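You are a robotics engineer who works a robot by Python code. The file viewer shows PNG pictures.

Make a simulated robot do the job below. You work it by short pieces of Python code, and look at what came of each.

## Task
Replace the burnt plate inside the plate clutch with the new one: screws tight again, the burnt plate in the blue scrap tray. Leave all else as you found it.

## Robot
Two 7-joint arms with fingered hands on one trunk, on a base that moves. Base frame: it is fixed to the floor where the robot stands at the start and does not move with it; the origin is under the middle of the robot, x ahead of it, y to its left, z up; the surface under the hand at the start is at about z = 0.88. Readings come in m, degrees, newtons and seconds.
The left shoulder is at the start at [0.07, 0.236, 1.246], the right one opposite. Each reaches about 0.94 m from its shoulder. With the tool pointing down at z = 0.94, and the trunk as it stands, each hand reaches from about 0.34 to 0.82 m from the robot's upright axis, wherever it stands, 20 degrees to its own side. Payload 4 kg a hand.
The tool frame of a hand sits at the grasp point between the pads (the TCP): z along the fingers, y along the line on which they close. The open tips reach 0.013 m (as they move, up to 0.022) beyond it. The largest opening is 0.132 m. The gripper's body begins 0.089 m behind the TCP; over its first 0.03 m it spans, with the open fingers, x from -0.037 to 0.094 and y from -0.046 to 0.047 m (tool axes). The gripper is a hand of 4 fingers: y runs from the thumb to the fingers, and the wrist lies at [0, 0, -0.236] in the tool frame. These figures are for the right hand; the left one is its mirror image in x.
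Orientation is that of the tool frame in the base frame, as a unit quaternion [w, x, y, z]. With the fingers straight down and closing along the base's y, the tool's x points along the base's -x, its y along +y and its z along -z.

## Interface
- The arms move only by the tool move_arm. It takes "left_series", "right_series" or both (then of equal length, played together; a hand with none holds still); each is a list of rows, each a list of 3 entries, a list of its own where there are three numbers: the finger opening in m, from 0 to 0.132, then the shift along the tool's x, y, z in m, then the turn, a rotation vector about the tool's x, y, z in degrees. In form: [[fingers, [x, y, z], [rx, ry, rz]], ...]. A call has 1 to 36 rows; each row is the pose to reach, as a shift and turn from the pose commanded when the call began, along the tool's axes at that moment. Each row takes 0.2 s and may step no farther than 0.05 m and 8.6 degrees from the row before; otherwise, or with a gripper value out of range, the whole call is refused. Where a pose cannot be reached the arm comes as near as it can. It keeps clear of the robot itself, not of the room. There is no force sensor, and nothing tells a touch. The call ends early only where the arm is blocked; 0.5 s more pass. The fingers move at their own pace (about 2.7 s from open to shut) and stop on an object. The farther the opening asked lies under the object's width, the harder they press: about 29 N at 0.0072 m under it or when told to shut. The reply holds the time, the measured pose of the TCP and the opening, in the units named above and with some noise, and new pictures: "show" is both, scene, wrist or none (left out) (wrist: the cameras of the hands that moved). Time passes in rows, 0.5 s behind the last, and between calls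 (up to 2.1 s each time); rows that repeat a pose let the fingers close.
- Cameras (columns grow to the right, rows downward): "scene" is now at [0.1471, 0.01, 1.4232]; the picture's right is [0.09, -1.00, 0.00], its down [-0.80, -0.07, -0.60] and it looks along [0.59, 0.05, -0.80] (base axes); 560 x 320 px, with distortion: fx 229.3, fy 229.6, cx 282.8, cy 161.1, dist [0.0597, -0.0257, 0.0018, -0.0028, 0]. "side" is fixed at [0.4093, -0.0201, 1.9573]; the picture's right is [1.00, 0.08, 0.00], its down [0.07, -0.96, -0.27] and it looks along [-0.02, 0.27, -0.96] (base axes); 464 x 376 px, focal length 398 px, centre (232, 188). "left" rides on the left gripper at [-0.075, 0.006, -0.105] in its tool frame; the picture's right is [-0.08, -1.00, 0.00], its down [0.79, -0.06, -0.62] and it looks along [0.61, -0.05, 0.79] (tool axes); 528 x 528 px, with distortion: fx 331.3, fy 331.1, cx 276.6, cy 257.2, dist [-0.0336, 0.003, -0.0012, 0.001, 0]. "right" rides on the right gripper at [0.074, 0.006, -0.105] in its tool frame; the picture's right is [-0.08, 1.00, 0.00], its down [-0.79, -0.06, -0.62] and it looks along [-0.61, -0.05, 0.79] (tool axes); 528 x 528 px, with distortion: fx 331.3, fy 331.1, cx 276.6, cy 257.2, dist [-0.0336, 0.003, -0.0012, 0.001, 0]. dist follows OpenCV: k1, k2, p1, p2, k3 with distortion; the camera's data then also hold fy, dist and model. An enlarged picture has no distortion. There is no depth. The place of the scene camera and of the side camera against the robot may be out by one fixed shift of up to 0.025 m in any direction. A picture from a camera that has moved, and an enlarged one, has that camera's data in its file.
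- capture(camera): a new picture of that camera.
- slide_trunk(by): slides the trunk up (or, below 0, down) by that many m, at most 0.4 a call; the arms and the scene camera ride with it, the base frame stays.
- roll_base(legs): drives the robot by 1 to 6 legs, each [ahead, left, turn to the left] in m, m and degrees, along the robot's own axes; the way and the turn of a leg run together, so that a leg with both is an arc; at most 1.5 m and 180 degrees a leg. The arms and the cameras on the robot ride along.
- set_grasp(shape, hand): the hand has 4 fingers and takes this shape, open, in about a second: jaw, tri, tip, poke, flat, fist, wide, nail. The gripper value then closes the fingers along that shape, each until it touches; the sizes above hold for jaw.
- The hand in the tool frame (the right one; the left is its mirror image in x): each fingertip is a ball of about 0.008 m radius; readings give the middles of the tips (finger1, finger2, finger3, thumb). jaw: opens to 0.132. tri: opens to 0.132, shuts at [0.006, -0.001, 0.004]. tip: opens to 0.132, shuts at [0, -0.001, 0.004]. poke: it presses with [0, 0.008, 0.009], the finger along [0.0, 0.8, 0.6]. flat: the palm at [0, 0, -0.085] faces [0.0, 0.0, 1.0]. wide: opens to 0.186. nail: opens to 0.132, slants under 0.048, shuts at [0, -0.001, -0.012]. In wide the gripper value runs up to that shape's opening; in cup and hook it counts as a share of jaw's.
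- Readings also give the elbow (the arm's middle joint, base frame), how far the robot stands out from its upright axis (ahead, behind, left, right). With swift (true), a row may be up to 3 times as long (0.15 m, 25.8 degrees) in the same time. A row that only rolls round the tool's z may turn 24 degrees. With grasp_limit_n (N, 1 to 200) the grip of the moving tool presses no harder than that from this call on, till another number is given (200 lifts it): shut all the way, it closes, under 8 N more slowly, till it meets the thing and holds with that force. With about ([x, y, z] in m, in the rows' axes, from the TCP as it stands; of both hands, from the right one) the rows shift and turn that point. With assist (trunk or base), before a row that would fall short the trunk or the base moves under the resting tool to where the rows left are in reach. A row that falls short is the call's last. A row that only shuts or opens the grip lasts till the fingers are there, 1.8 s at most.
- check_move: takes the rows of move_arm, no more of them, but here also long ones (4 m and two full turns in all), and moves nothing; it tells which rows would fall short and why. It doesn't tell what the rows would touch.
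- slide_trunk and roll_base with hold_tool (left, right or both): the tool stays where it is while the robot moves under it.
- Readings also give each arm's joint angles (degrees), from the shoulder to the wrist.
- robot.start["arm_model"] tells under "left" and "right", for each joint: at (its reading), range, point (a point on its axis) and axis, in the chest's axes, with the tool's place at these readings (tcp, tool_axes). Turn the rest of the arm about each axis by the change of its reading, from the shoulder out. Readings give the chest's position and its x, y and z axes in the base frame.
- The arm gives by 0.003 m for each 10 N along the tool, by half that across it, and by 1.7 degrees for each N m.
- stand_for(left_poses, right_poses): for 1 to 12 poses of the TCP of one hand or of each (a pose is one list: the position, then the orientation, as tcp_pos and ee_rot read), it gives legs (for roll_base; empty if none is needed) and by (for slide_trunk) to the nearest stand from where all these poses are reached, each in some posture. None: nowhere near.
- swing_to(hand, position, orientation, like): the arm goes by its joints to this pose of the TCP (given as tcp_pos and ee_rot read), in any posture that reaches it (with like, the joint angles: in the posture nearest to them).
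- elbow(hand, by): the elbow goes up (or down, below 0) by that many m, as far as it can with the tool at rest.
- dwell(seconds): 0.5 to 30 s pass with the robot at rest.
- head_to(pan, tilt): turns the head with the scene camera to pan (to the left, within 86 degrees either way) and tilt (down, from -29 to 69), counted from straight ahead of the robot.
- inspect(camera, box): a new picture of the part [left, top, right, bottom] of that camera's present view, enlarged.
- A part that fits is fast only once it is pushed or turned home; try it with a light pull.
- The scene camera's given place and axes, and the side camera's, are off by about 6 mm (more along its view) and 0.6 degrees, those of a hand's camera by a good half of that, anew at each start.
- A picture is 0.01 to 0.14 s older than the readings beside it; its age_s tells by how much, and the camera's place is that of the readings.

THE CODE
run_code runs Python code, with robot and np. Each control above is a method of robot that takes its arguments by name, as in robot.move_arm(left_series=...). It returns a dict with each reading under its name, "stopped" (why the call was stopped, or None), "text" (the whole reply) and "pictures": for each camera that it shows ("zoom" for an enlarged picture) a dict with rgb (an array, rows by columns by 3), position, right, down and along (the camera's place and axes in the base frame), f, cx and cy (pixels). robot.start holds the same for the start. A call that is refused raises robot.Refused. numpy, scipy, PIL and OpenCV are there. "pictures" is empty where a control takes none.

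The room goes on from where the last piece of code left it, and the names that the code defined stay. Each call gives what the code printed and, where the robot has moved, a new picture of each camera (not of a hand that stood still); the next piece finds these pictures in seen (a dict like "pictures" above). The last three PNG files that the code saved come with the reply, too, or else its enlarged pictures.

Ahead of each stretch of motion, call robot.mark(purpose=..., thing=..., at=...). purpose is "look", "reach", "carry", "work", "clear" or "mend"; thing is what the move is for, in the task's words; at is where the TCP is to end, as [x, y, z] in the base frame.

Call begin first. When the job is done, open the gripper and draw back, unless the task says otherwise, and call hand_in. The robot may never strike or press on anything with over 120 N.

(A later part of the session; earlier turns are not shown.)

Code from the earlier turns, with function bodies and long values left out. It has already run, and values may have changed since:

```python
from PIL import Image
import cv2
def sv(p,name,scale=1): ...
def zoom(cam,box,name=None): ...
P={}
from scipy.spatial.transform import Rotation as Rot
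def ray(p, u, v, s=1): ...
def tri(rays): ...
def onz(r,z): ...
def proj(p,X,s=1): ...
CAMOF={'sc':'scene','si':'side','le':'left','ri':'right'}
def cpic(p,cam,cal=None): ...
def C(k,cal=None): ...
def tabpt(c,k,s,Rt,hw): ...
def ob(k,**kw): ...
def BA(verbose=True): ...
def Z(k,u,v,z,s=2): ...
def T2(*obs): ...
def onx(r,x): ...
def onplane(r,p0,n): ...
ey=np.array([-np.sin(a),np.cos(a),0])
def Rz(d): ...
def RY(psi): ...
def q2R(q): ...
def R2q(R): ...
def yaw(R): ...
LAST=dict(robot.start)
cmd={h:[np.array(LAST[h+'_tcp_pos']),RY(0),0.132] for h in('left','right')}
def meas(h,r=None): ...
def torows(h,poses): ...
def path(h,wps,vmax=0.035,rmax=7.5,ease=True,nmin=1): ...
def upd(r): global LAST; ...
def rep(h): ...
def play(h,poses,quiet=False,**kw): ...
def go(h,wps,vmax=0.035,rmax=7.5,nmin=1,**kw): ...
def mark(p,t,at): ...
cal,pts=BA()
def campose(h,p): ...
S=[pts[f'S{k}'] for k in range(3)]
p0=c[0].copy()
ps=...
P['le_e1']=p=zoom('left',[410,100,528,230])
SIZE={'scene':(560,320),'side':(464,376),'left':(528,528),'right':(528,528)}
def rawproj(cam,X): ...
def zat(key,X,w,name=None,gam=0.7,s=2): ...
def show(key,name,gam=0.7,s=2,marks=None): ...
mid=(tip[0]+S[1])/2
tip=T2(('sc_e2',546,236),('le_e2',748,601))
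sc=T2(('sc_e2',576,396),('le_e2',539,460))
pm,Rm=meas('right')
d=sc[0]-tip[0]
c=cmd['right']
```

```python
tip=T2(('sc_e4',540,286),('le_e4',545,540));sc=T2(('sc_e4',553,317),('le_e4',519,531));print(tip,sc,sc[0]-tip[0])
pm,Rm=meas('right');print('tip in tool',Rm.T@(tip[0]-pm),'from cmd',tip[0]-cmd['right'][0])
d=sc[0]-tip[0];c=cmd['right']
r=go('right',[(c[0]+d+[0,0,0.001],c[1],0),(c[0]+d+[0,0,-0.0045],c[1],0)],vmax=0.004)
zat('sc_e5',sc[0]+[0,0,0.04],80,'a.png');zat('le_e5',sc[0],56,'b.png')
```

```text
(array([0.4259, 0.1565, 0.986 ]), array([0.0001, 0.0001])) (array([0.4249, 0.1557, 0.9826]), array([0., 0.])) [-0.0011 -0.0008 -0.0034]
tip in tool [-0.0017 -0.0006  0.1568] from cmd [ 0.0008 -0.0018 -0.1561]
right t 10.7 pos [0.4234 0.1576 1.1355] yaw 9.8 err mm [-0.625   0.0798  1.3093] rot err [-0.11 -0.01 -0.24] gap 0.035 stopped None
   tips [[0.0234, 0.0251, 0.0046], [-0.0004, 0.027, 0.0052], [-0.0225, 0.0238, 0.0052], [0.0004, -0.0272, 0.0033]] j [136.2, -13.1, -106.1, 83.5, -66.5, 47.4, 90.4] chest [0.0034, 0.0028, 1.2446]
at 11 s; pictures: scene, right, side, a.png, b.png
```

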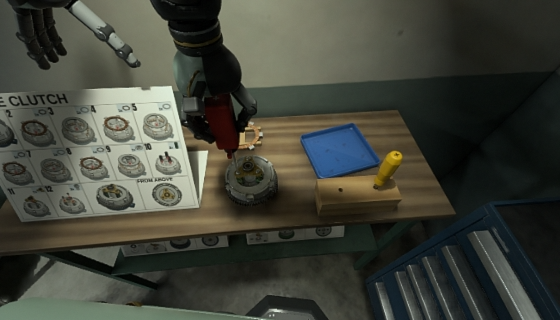

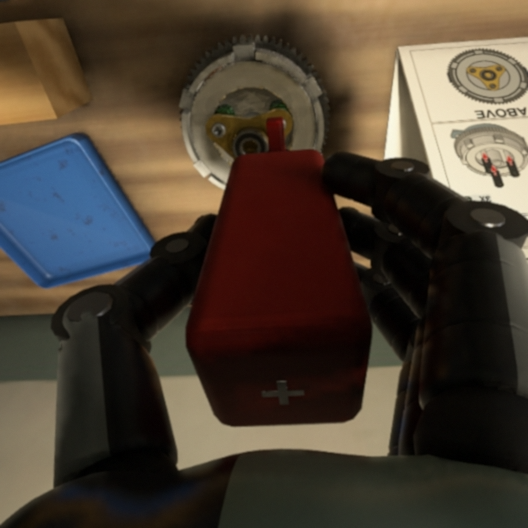

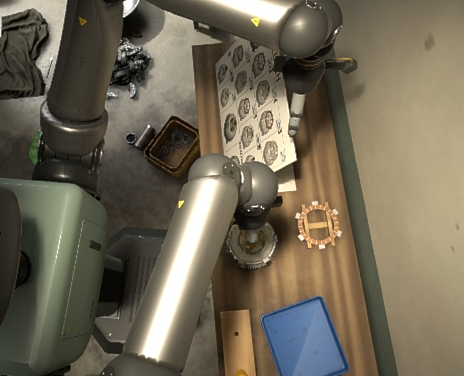

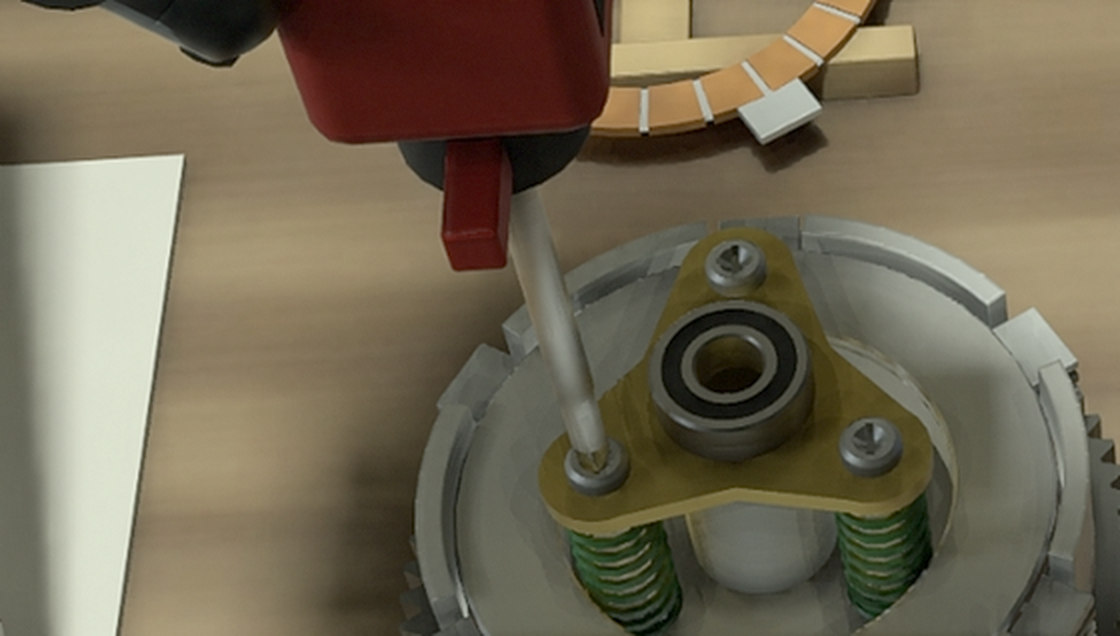

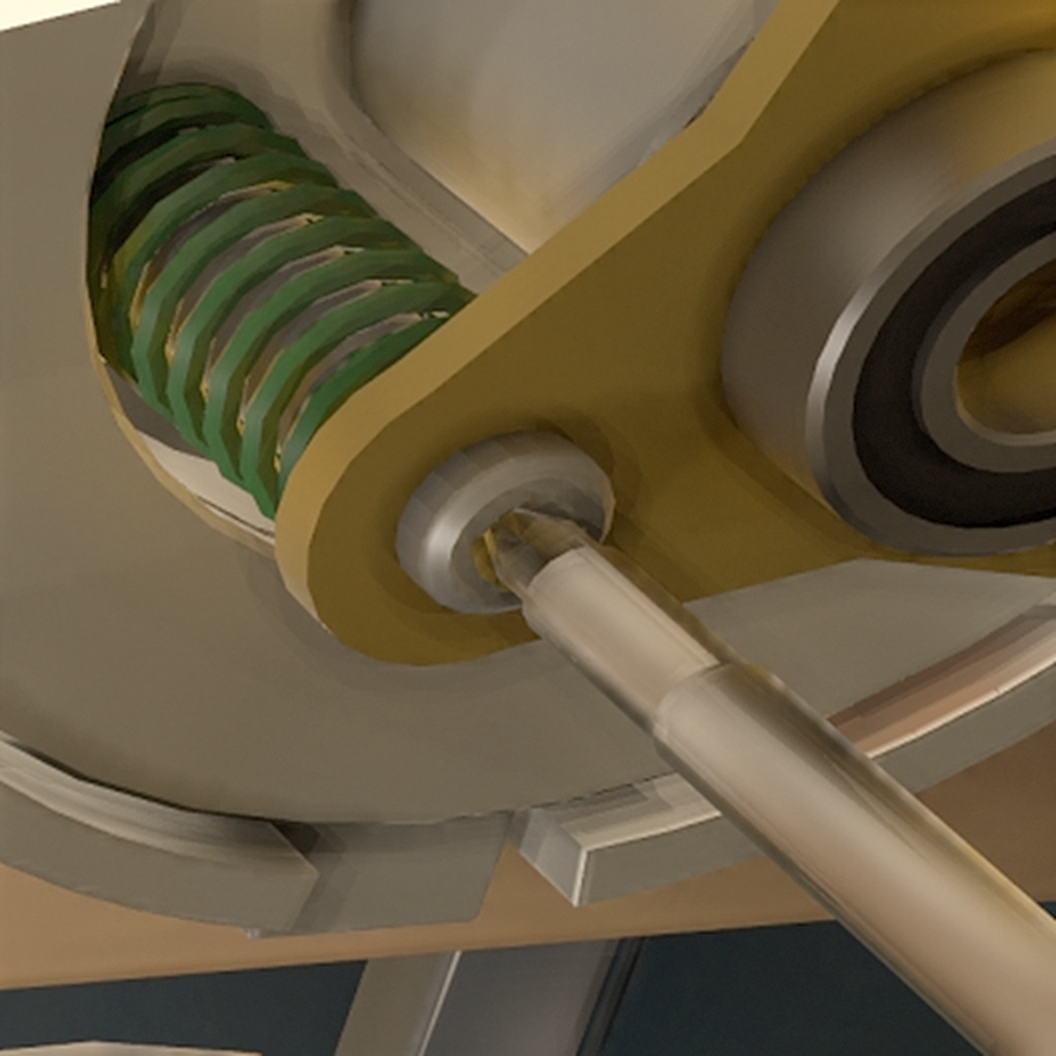

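```python
c=cmd['right']
SEAT1=c[0].copy()
mark('work','first screw: press the driver on it',c[0]+[0,0,-0.003])
r=play('right',[(c[0]+[0,0,-0.0015],c[1],0),(c[0]+[0,0,-0.0035],c[1],0)])
zat('sc_e6',sc[0]+[0,0,0.04],80,'a.png');zat('le_e6',sc[0],56,'b.png')
```

```text
right t 11.6 pos [0.4218 0.1567 1.1365] yaw 10.2 err mm [-2.225  -0.8202  5.8093] rot err [ 0.13 -0.22  0.21] gap 0.0354 stopped None
   tips [[0.0234, 0.0251, 0.0046], [-0.0004, 0.027, 0.0052], [-0.0225, 0.0238, 0.0052], [0.0001, -0.0254, 0.003]] j [136.2, -13.0, -106.0, 83.6, -66.4, 47.2, 90.2] chest [0.0023, 0.0019, 1.2449]
at 13 s; pictures: scene, side, a.png, b.png
```

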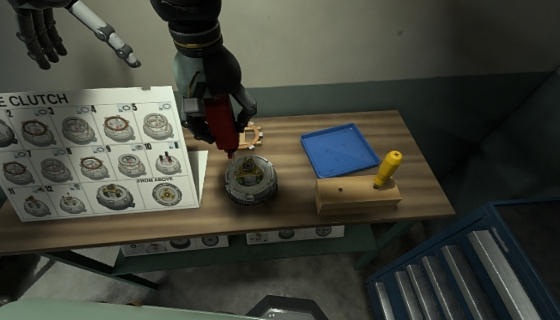

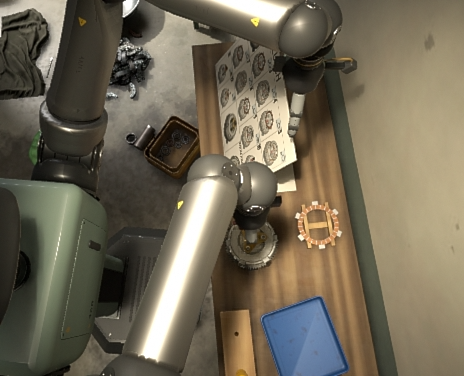

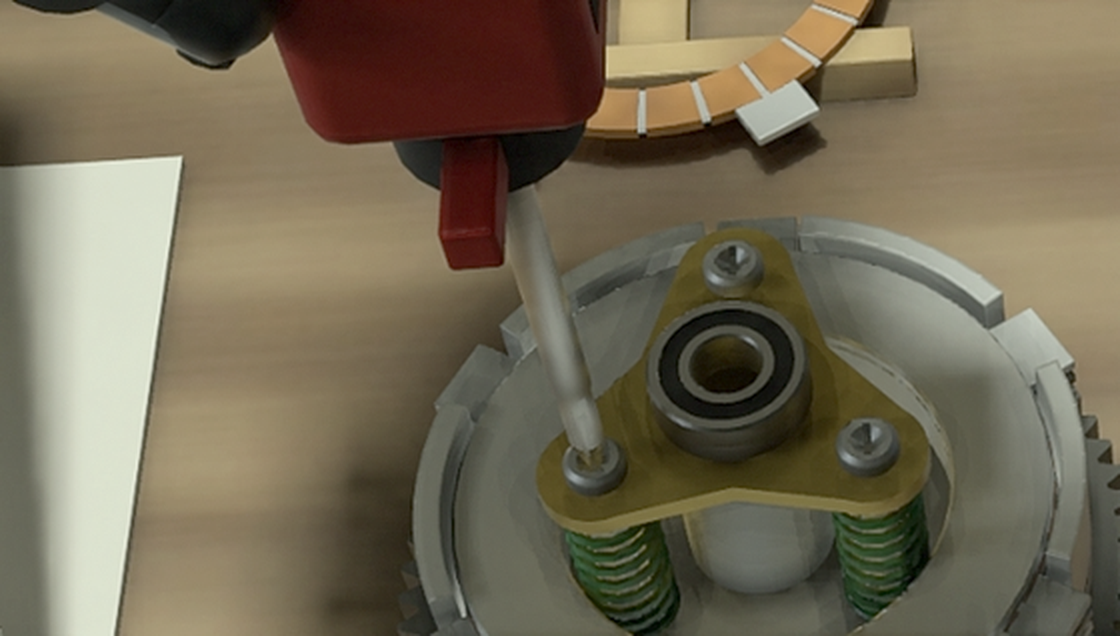

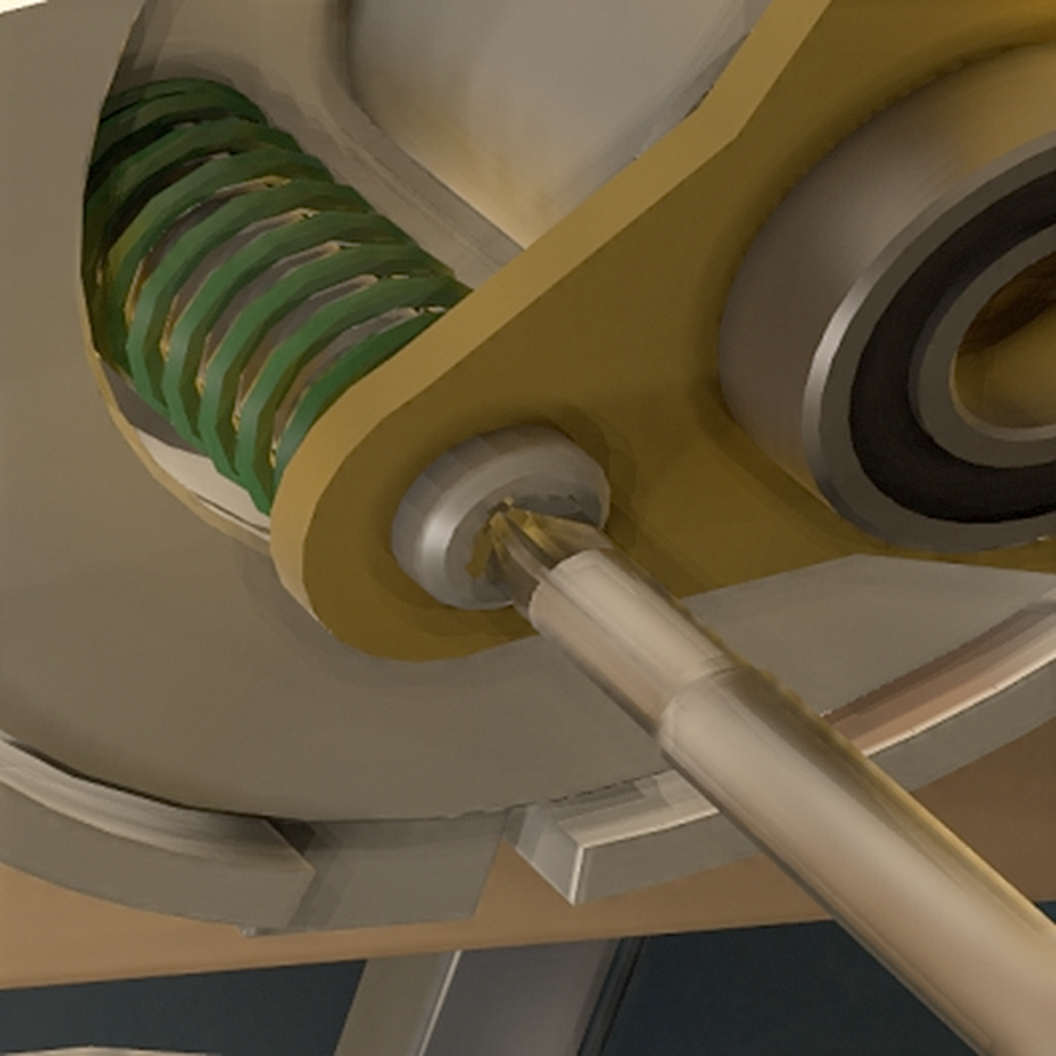

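```python
def crop(key,box,s=4,gam=0.7):
    im=(255*(P[key]['rgb']/255.)**gam).astype(np.uint8)
    return Image.fromarray(im).crop(box).resize(((box[2]-box[0])*s,(box[3]-box[1])*s),Image.LANCZOS)
def sheet(ims,name,cols=None):
    cols=cols or len(ims);w=max(i.width for i in ims);h=max(i.height for i in ims);rows=(len(ims)+cols-1)//cols
    o=Image.new('RGB',(w*cols,h*rows))
    for k,i in enumerate(ims): o.paste(i,((k%cols)*w,(k//cols)*h))
    o.save(name)
zat('le_e7',sc[0],56)
sheet([crop(k,(180,200,330,330)) for k in('le_e4','le_e5','le_e6','le_e7')],'a.png',2)
zat('sc_e7',sc[0],42,'b.png')
P['ri_e7']=p=zoom('right',[220,80,330,190]);show('ri_e7','c.png',0.5)
```

```text
at 17 s; pictures: a.png, b.png, c.png
```

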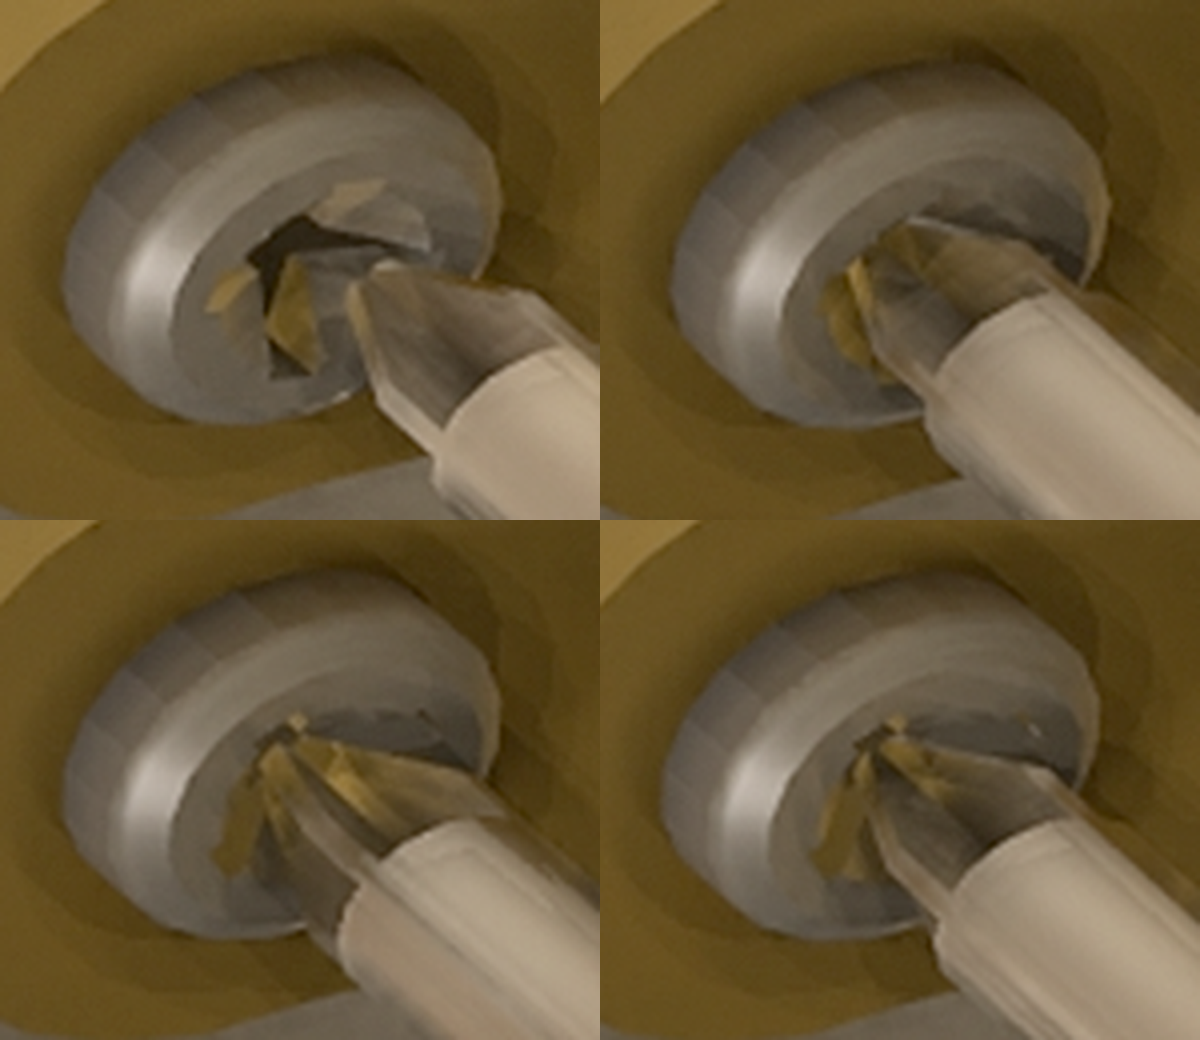

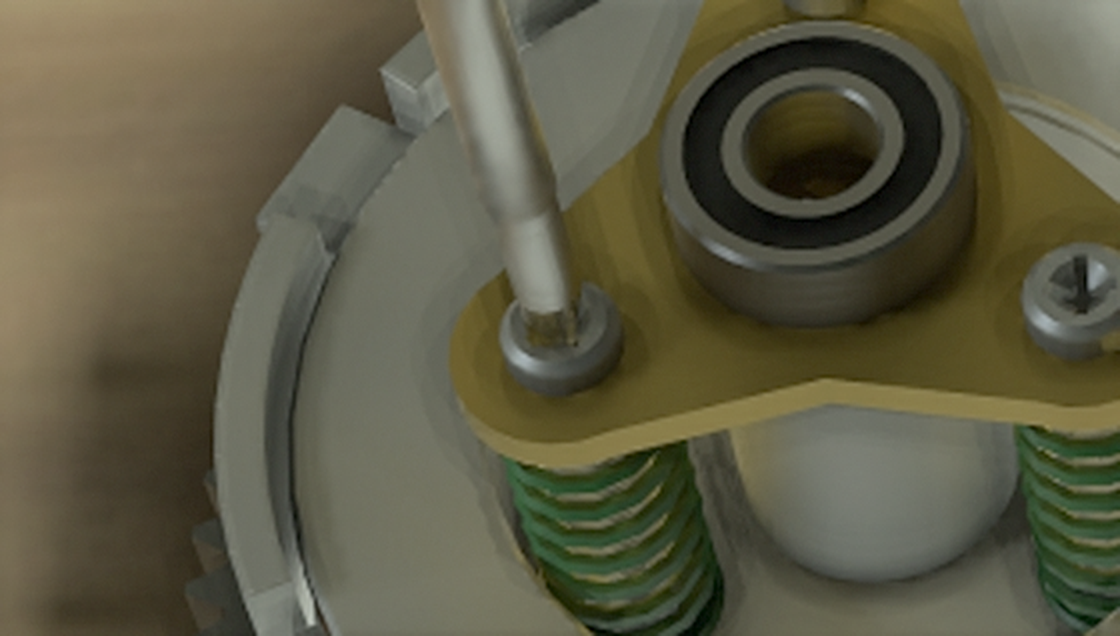

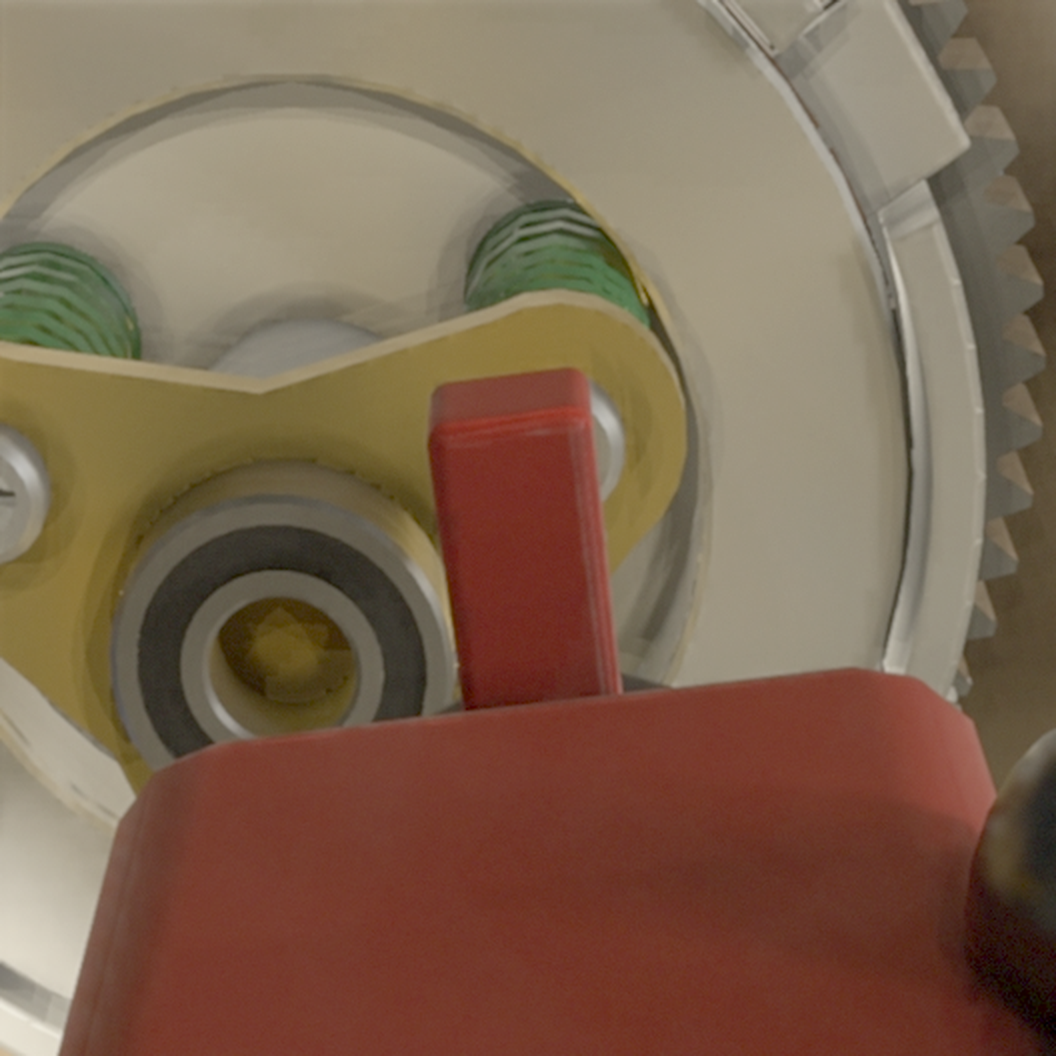

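```python
c=cmd['right']
mark('clear','lift the driver off the screw',SEAT1+[0,0,0.02])
r=go('right',[(SEAT1+[0,0,0.02],c[1],0)],vmax=0.015)
zat('le_e8',sc[0],56,'a.png');zat('sc_e8',sc[0]+[0,0,0.11],50,'b.png',gam=0.5)
P['ri_e8']=p=zoom('right',[170,90,400,440]);show('ri_e8','c.png',0.5)
```

```text
right t 18.7 pos [0.422  0.1572 1.1534] yaw 10.0 err mm [-2.025  -0.3202 -0.7907] rot err [-0.23 -0.02 -0.02] gap 0.0357 stopped None
   tips [[0.0234, 0.0251, 0.0046], [-0.0004, 0.027, 0.0052], [-0.0225, 0.0238, 0.0052], [0.0001, -0.0254, 0.003]] j [138.1, -13.3, -105.9, 81.9, -67.8, 49.8, 88.8] chest [0.0043, 0.002, 1.2445]
at 19 s; pictures: scene, right, side, a.png, b.png, c.png
```

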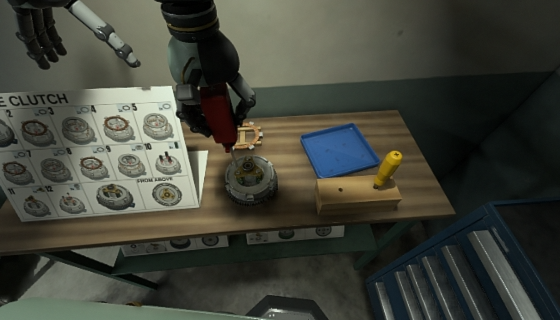

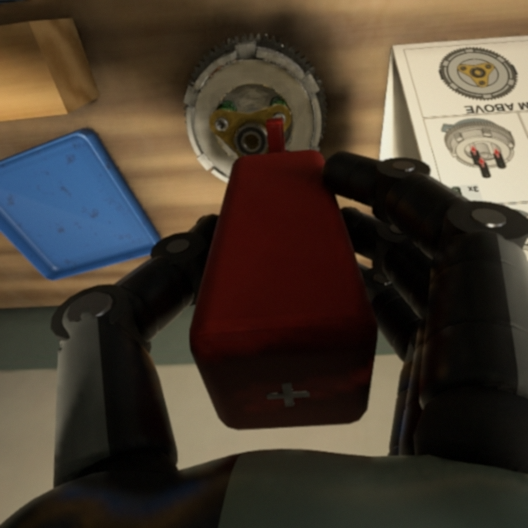

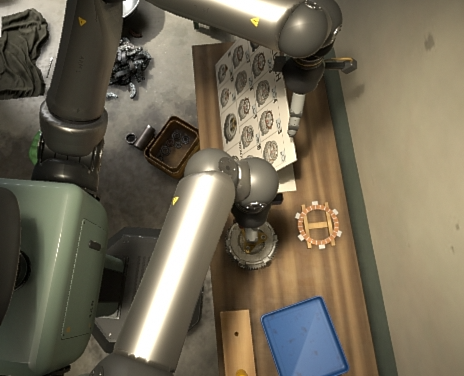

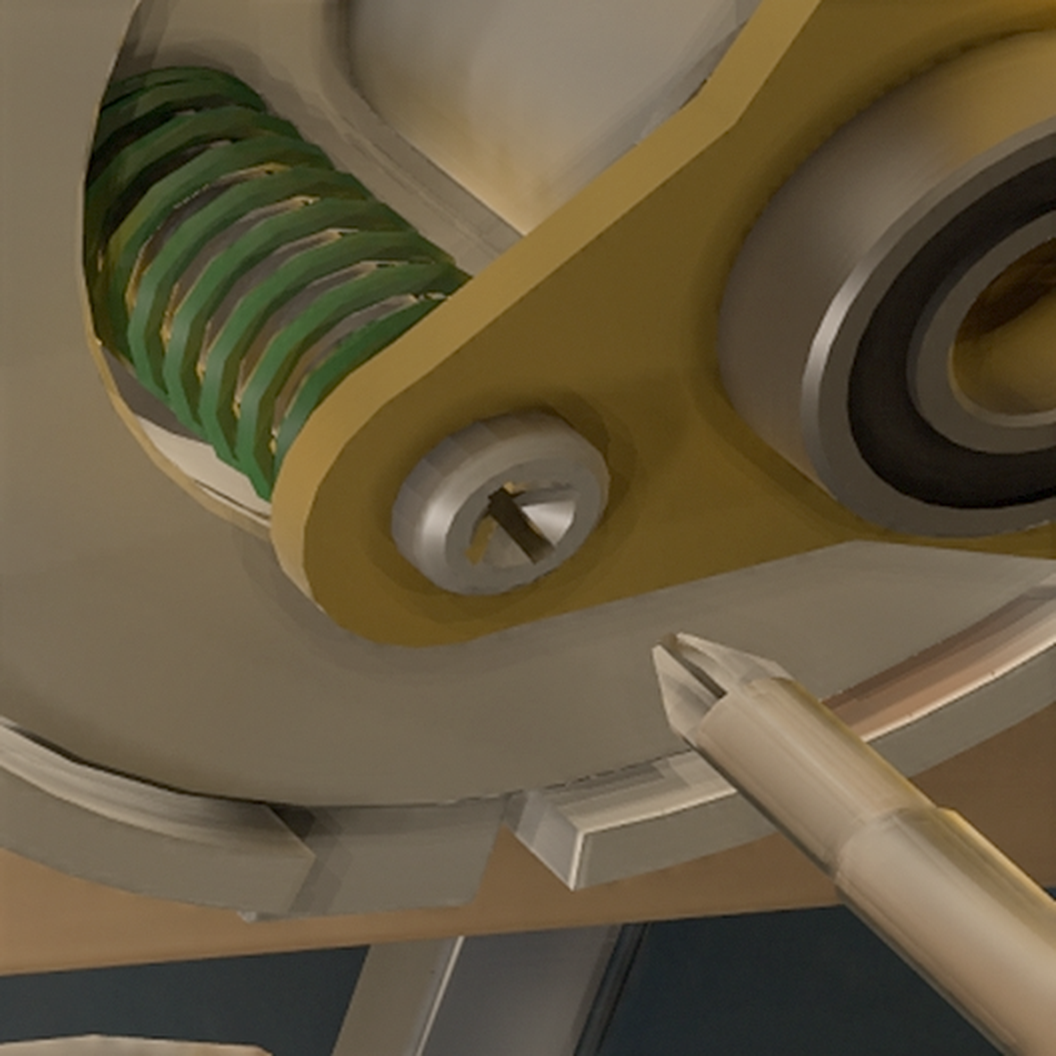

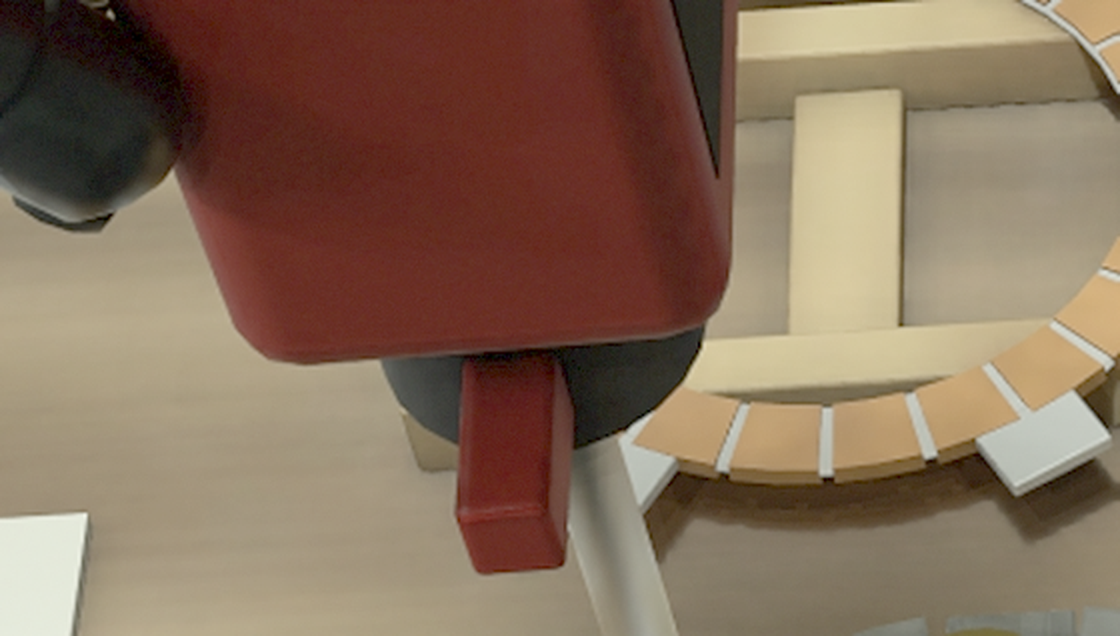

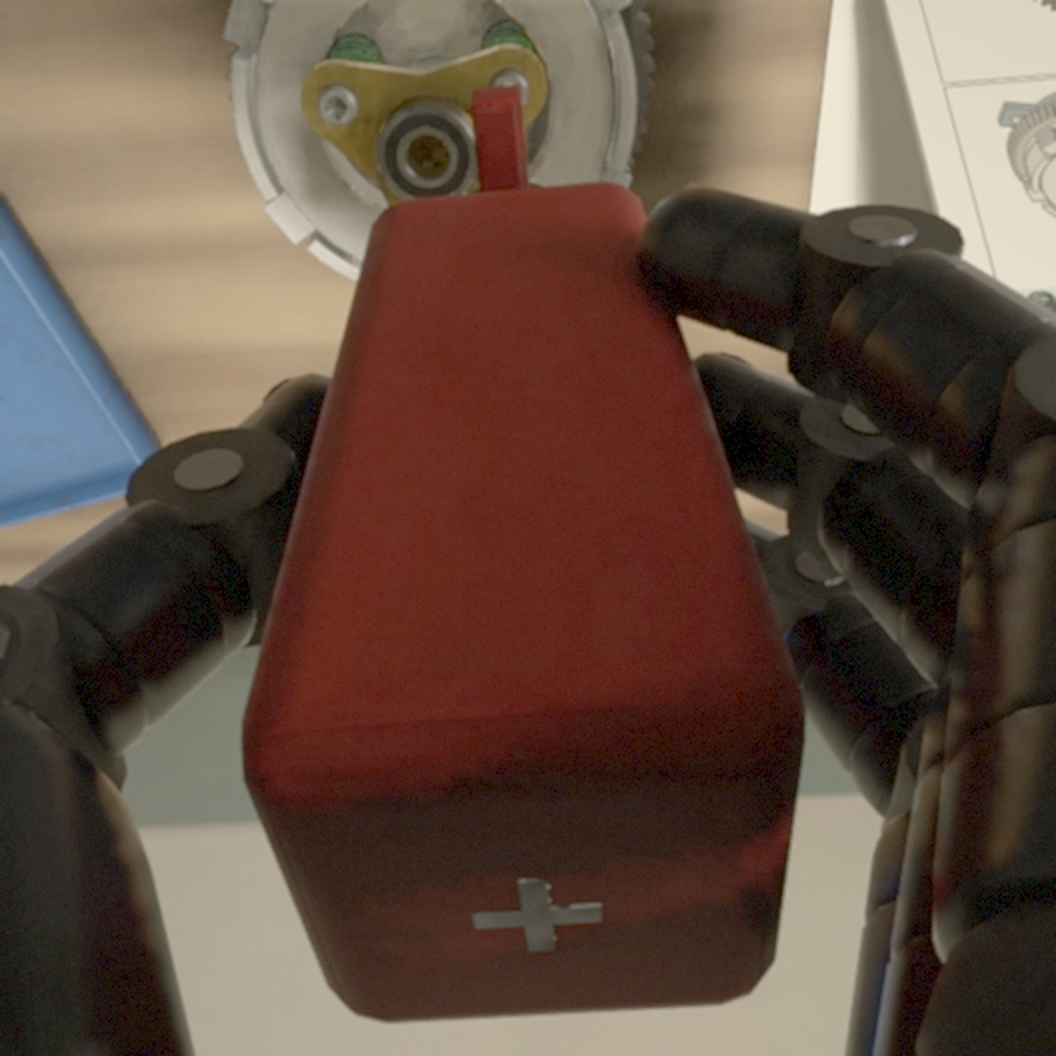

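```python
zat('sc_e9',sc[0]+[0,0,0.01],42,'a.png')
pm,Rm=meas('right')
def intool(X,h='right'): 
    pm,Rm=meas(h);return Rm.T@(np.asarray(X)-pm)
for nm,a,b in[('lever top +y corner',(457,517),(519,97)),('lever top -y corner',(546,510),(473,100))]:
    X=T2(('sc_e8',*a),('ri_e8',*b));print(nm,X,intool(X[0]))
X=onplane(ray(C('sc_e8'),520,572,2),X[0],Rm[:,0]);print('lever bottom',intool(X))
print('body bottom',intool(onplane(ray(C('sc_e8'),500,352,2),pm+Rm[:,0]*0.0185,Rm[:,0])))
# own kinematics for planning
AM=robot.start['arm_model']
def fk(h,q,chest=None):
    m=AM[h];R=np.eye(3);t=np.zeros(3);J=[]
    for i in range(7):
        a=R@np.array(m['axis'][i]);a/=np.linalg.norm(a);p=R@np.array(m['point'][i])+t;J.append(p)
        Ri=Rot.from_rotvec(a*np.radians(q[i]-m['at'][i])).as_matrix()
        R=Ri@R;t=Ri@(t-p)+p
    ch=np.array(LAST['chest position'])
    return R@np.array(m['tcp'])+t+ch,R@np.array(m['tool_axes']).T,np.array(J)+ch
print(fk('right',LAST['right_joint angles'])[:2],fk('left',LAST['left_joint angles'])[0])
def Rzx(z,x):
    z=np.array(z,float);z/=np.linalg.norm(z);x=np.array(x,float);x-=z*(x@z);x/=np.linalg.norm(x)
    return np.stack([x,np.cross(z,x),z],1)
def chk(h,wps):
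    r=robot.check_move(**{h+'_series':torows(h,[(np.array(p),R,g) for p,R,g in wps])});print(r['text'])
chk('right',[([0.50,0.0,1.21],RY(-60),0)])
for pitch in(10,30):
  for sx in(-1,1):
    zz=[0.5*np.cos(np.radians(pitch)),-0.866*np.cos(np.radians(pitch)),-np.sin(np.radians(pitch))]
    RL=Rzx(zz,[0,0,sx]);print(pitch,sx)
    chk('left',[(np.array([0.485,0.026,1.155])-0.15*RL[:,2]+[0,0,0.03],RL,0.02)])
```

```text
lever top +y corner (array([0.3906, 0.154 , 1.1067]), array([0.0006, 0.0006])) [0.0314 0.0025 0.0467]
lever top -y corner (array([0.392 , 0.1471, 1.1065]), array([0.0009, 0.0009])) [ 0.0313 -0.0046  0.0469]
lever bottom [ 0.0313 -0.0017  0.0542]
body bottom [ 0.0185 -0.0019  0.0407]
(array([0.4191, 0.1557, 1.1565]), array([[-0.9853, -0.171 ,  0.007 ],
       [-0.171 ,  0.9853,  0.0024],
       [-0.0073,  0.0012, -1.    ]])) [0.4964 0.4029 1.2122]
every row is in reach
right fingertips at the last pose, as now bent (base frame): [[0.509, 0.031, 1.205], [0.522, 0.012, 1.205], [0.531, -0.009, 1.205], [0.476, -0.014, 1.207]]
10 -1
left hand would fall short: row 1 (row 1: joint 4, 5 at its end (1 is at the shoulder); short by 0.053 m and 19.0 degrees; the last pose is in reach with the trunk moved by -0.1 m; with assist the robot looks for a place from which the rows are in reach)
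left fingertips at the last pose, as now bent (base frame): [[0.478, 0.182, 1.235], [0.476, 0.185, 1.212], [0.474, 0.188, 1.189], [0.346, 0.111, 1.212]]
10 1
left hand would fall short: row 1 (row 1: joint 4 at its end (1 is at the shoulder); short by 0.012 m and 6.0 degrees; the last pose is in reach with the trunk moved by -0.1 m; with assist the robot looks for a place from which the rows are in reach)
left fingertips at the last pose, as now bent (base frame): [[0.346, 0.114, 1.189], [0.348, 0.111, 1.212], [0.35, 0.107, 1.235], [0.477, 0.187, 1.212]]
30 -1
left hand would fall short: row 1 (row 1: the arm would meet the other arm; short by 0.028 m and 8.0 degrees; the last pose is in reach with the trunk moved by -0.25 m; with assist the robot looks for a place from which the rows are in reach)
left fingertips at the last pose, as now bent (base frame): [[0.49, 0.16, 1.279], [0.485, 0.17, 1.259], [0.479, 0.18, 1.239], [0.354, 0.096, 1.26]]
30 1
every row is in reach
left fingertips at the last pose, as now bent (base frame): [[0.351, 0.106, 1.239], [0.357, 0.096, 1.259], [0.362, 0.086, 1.279], [0.486, 0.172, 1.26]]
at 19 s; pictures: scene, side, a.png
```

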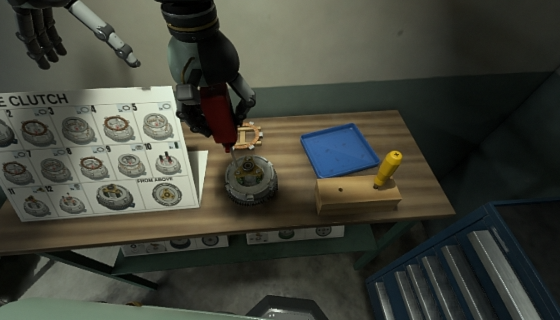

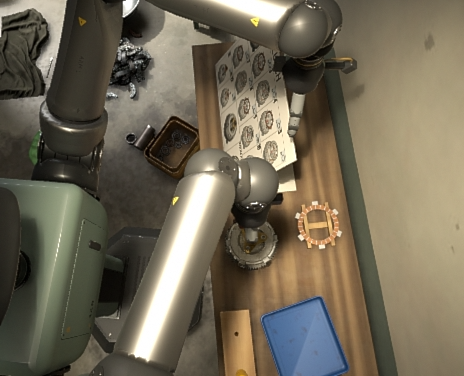

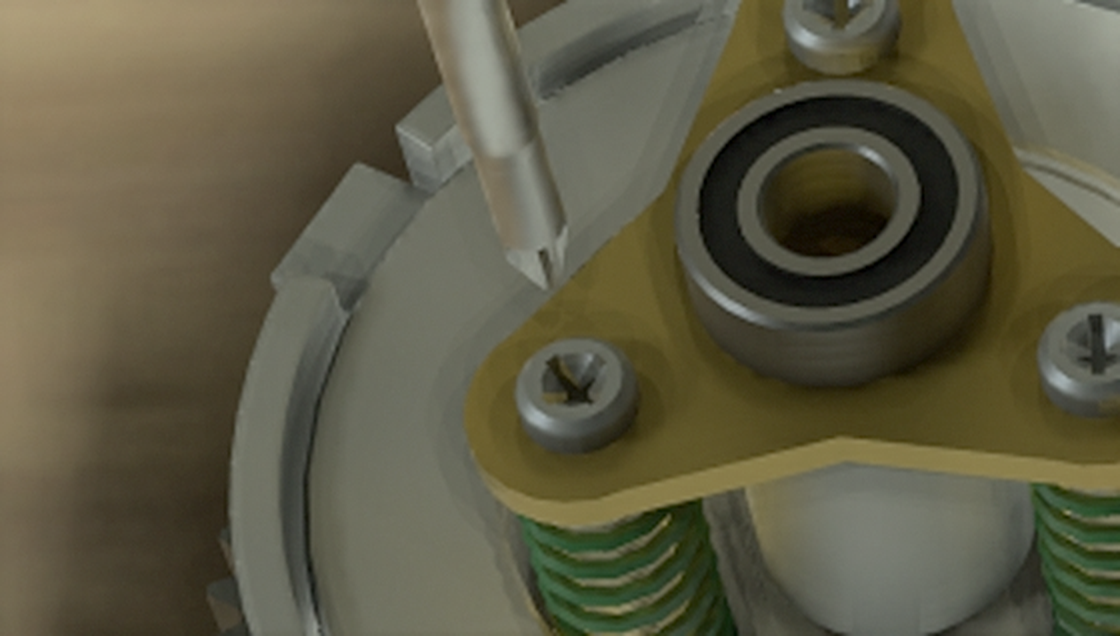

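```python
def sheetdist(X):
    b=np.array([0.374,0.263,0.88]);t=np.array([0.521,0.289,1.141]);u=(t-b);Lu=np.linalg.norm(u);u/=Lu
    d=np.asarray(X)-b;a=np.clip(d@u,0,Lu);e=np.clip(d@ey,0,0.46)
    return np.linalg.norm(d-a*u-e*ey)
def handpts(h,p,R,g):
    s=1 if h=='right' else -1
    L=[((0,g/2+0.008,0.005),0.009),((0,-g/2-0.01,0.005),0.01),((0.023,0.1,-0.02),0.012),((-0.023,0.1,-0.02),0.012),((0,0.06,-0.04),0.03),((0,-0.06,-0.04),0.012),((0,0,-0.12),0.05),((0,0,-0.18),0.045),((0,0,-0.236),0.06),((s*0.078,0.006,-0.112),0.025)]
    return [(p+R@np.array(a),r) for a,r in L]
def clear(h,poses): return min(sheetdist(x)-r for p,R,g in poses for x,r in handpts(h,p,R,g))
def play2(pl,pr,**kw):
    n=max(len(pl),len(pr));pl=pl+[pl[-1]]*(n-len(pl));pr=pr+[pr[-1]]*(n-len(pr))
    while pl:
        a,pl=pl[:36],pl[36:];b,pr=pr[:36],pr[36:]
        r=robot.move_arm(left_series=torows('left',a),right_series=torows('right',b),**kw)
        cmd['left']=[np.array(a[-1][0]),a[-1][1],a[-1][2]];cmd['right']=[np.array(b[-1][0]),b[-1][1],b[-1][2]]
        upd(r)
        if r['stopped']:
            print('STOPPED',r['text'])
            for h in cmd: cmd[h][0],cmd[h][1]=meas(h)
            break
    rep('left');rep('right');return r
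DRV_LEV=[np.array([0.50,0.0,1.21]),RY(-60)]
pitch=30;zz=[0.5*np.cos(np.radians(pitch)),-0.866*np.cos(np.radians(pitch)),-np.sin(np.radians(pitch))]
RL=Rzx(zz,[0,0,1])
LEV=DRV_LEV[0]+DRV_LEV[1]@np.array([0.027,-0.001,0.0505])
pre=LEV-0.05*RL[:,2]
c=cmd['left']
Rmid=c[1]@Rot.from_rotvec(0.6*Rot.from_matrix(c[1].T@RL).as_rotvec()).as_matrix()
pl=path('left',[([0.465,0.20,1.235],Rmid,0.05),(pre,RL,0.024)],vmax=0.04,rmax=7.8)
c=cmd['right']
pr=path('right',[(c[0]+[0.005,-0.02,0.02],RY(5),0),(DRV_LEV[0],DRV_LEV[1],0)],vmax=0.03)
print(len(pl),len(pr),clear('left',pl),clear('right',pr))
n=len(pl)
print(robot.check_move(left_series=torows('left',pl),right_series=torows('right',pr+[pr[-1]]*(n-len(pr))))['text'])
```

```text
18 11 0.05085029313958466 0.09134898756373631
every row is in reach
left fingertips at the last pose, as now bent (base frame): [[0.395, 0.028, 1.164], [0.401, 0.018, 1.184], [0.406, 0.008, 1.204], [0.53, 0.094, 1.184]]
right fingertips at the last pose, as now bent (base frame): [[0.509, 0.031, 1.205], [0.522, 0.012, 1.205], [0.531, -0.009, 1.205], [0.476, -0.014, 1.207]]
at 19 s; pictures: scene, side
```

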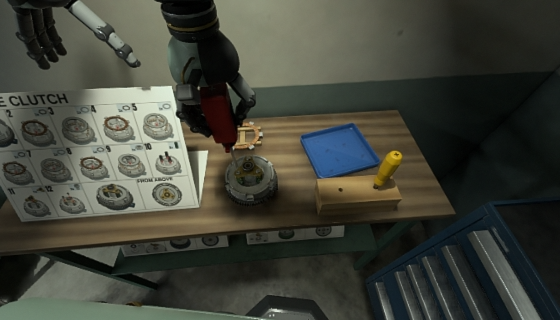

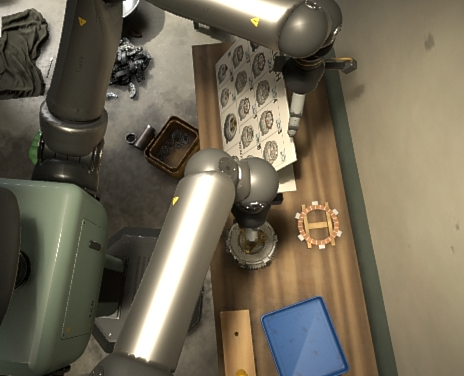

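```python
mark('reach','direction lever of the red screwdriver',LEV)
r=robot.set_grasp(shape='tip',hand='left');upd(r);print(r['left_fingertips'],r['left_finger_gap'])
r=play2(pl,pr)
zat('le_f1',LEV+[0,0,0.01],260,'a.png',gam=0.6)
zat('sc_f1',LEV,110,'b.png',gam=0.6)
```

```text
[[-0.0231, 0.0999, -0.0097], [0.0007, 0.0745, 0.0056], [0.0235, 0.1005, -0.0093], [0.0, -0.076, 0.0027]] 0.132
left t 24.2 pos [0.465 0.057 1.187] yaw 120.0 err mm [ 1.017  -3.3822  2.4996] rot err [-0.09  0.05 -0.05] gap 0.0239 stopped None
   tips [[-0.0233, 0.1026, -0.0121], [-0.0004, 0.0196, 0.0043], [0.0228, 0.1017, -0.0119], [-0.0001, -0.022, 0.0045]] j [-46.6, 113.0, 64.5, 140.9, -28.8, 2.0, 23.8] chest [0.0048, 0.0023, 1.2441]
right t 24.2 pos [ 0.4987 -0.0011  1.2088] yaw -60.1 err mm [-1.3 -1.1 -1.2] rot err [ 0.16  0.04 -0.1 ] gap 0.0356 stopped None
   tips [[0.0234, 0.0251, 0.0046], [-0.0004, 0.027, 0.0052], [-0.0225, 0.0238, 0.0052], [0.0001, -0.0254, 0.003]] j [144.1, 3.7, -118.3, 86.4, -71.3, 55.1, 138.1] chest [0.0048, 0.0023, 1.2441]
at 24 s; pictures: scene, right, left, side, a.png, b.png
```

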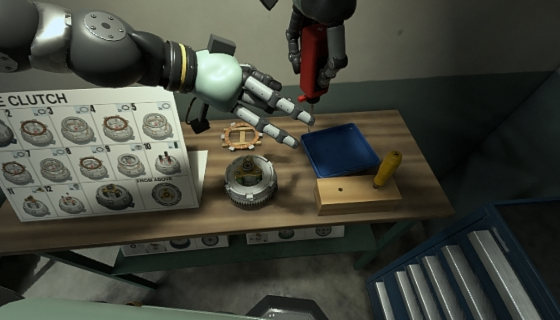

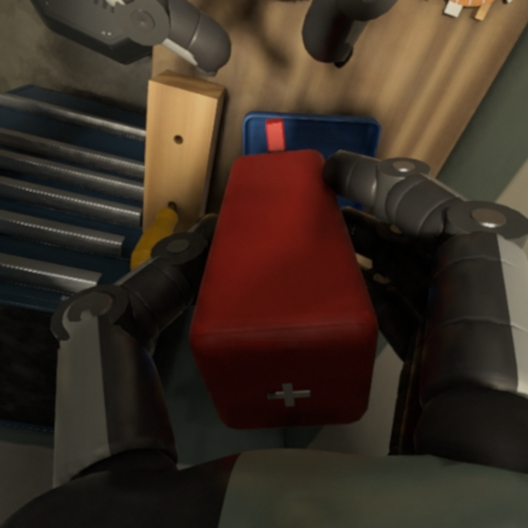

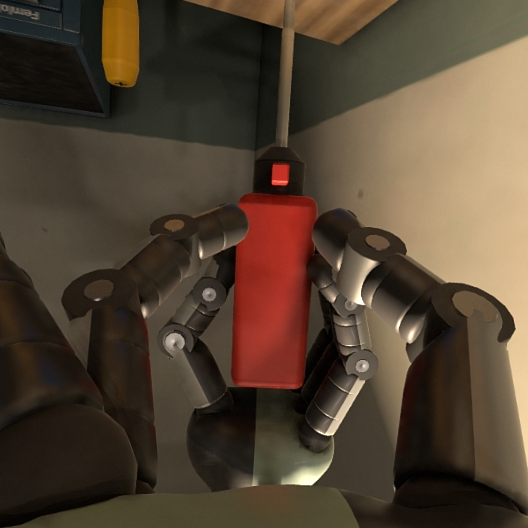

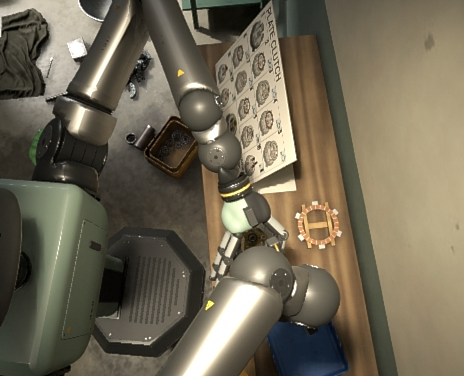

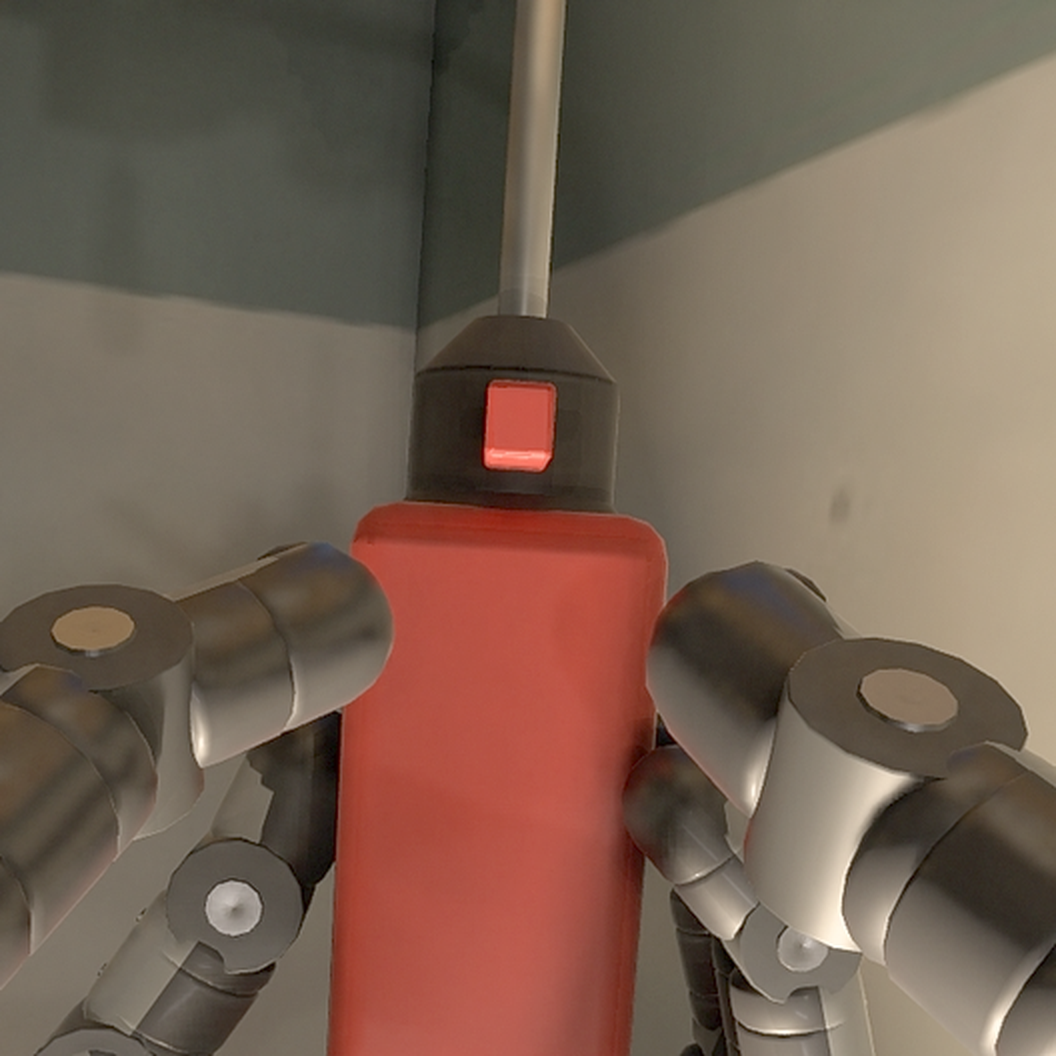

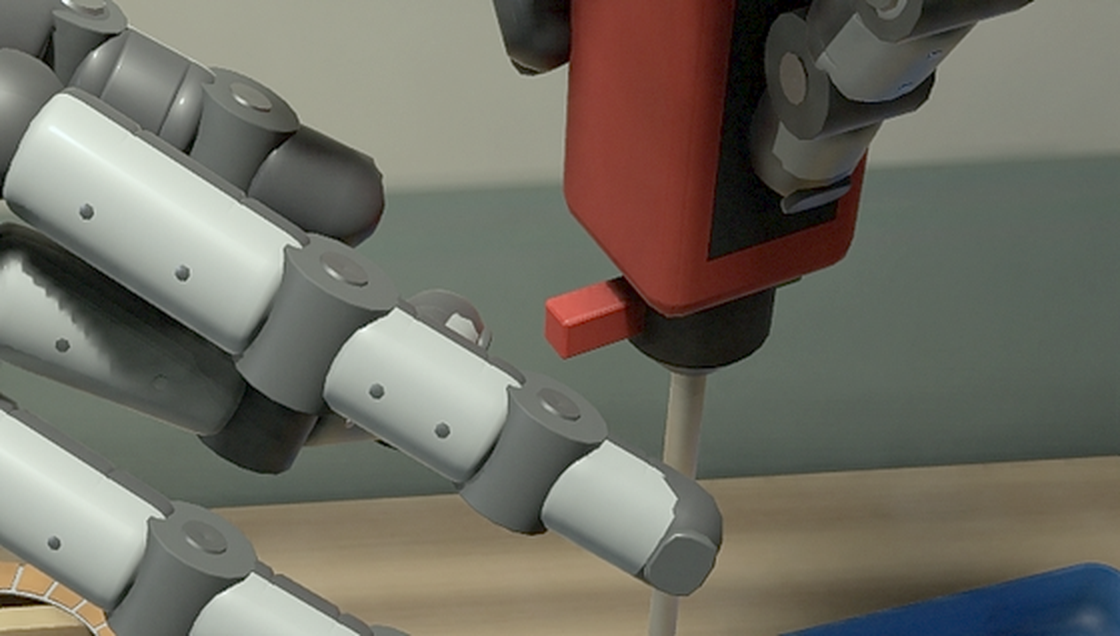

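```python
pm,Rm=meas('right')
zat('sc_f2',pm+Rm@[0,0,0.05],50,'a.png',gam=0.45)
zat('le_f2',pm+Rm@[0.01,0,0.05],90,'b.png',gam=0.45)
zat('si_f2',pm+Rm@[0,0,0.05],70,'c.png',gam=0.6)
```

```text
at 24 s; pictures: a.png, b.png, c.png
```

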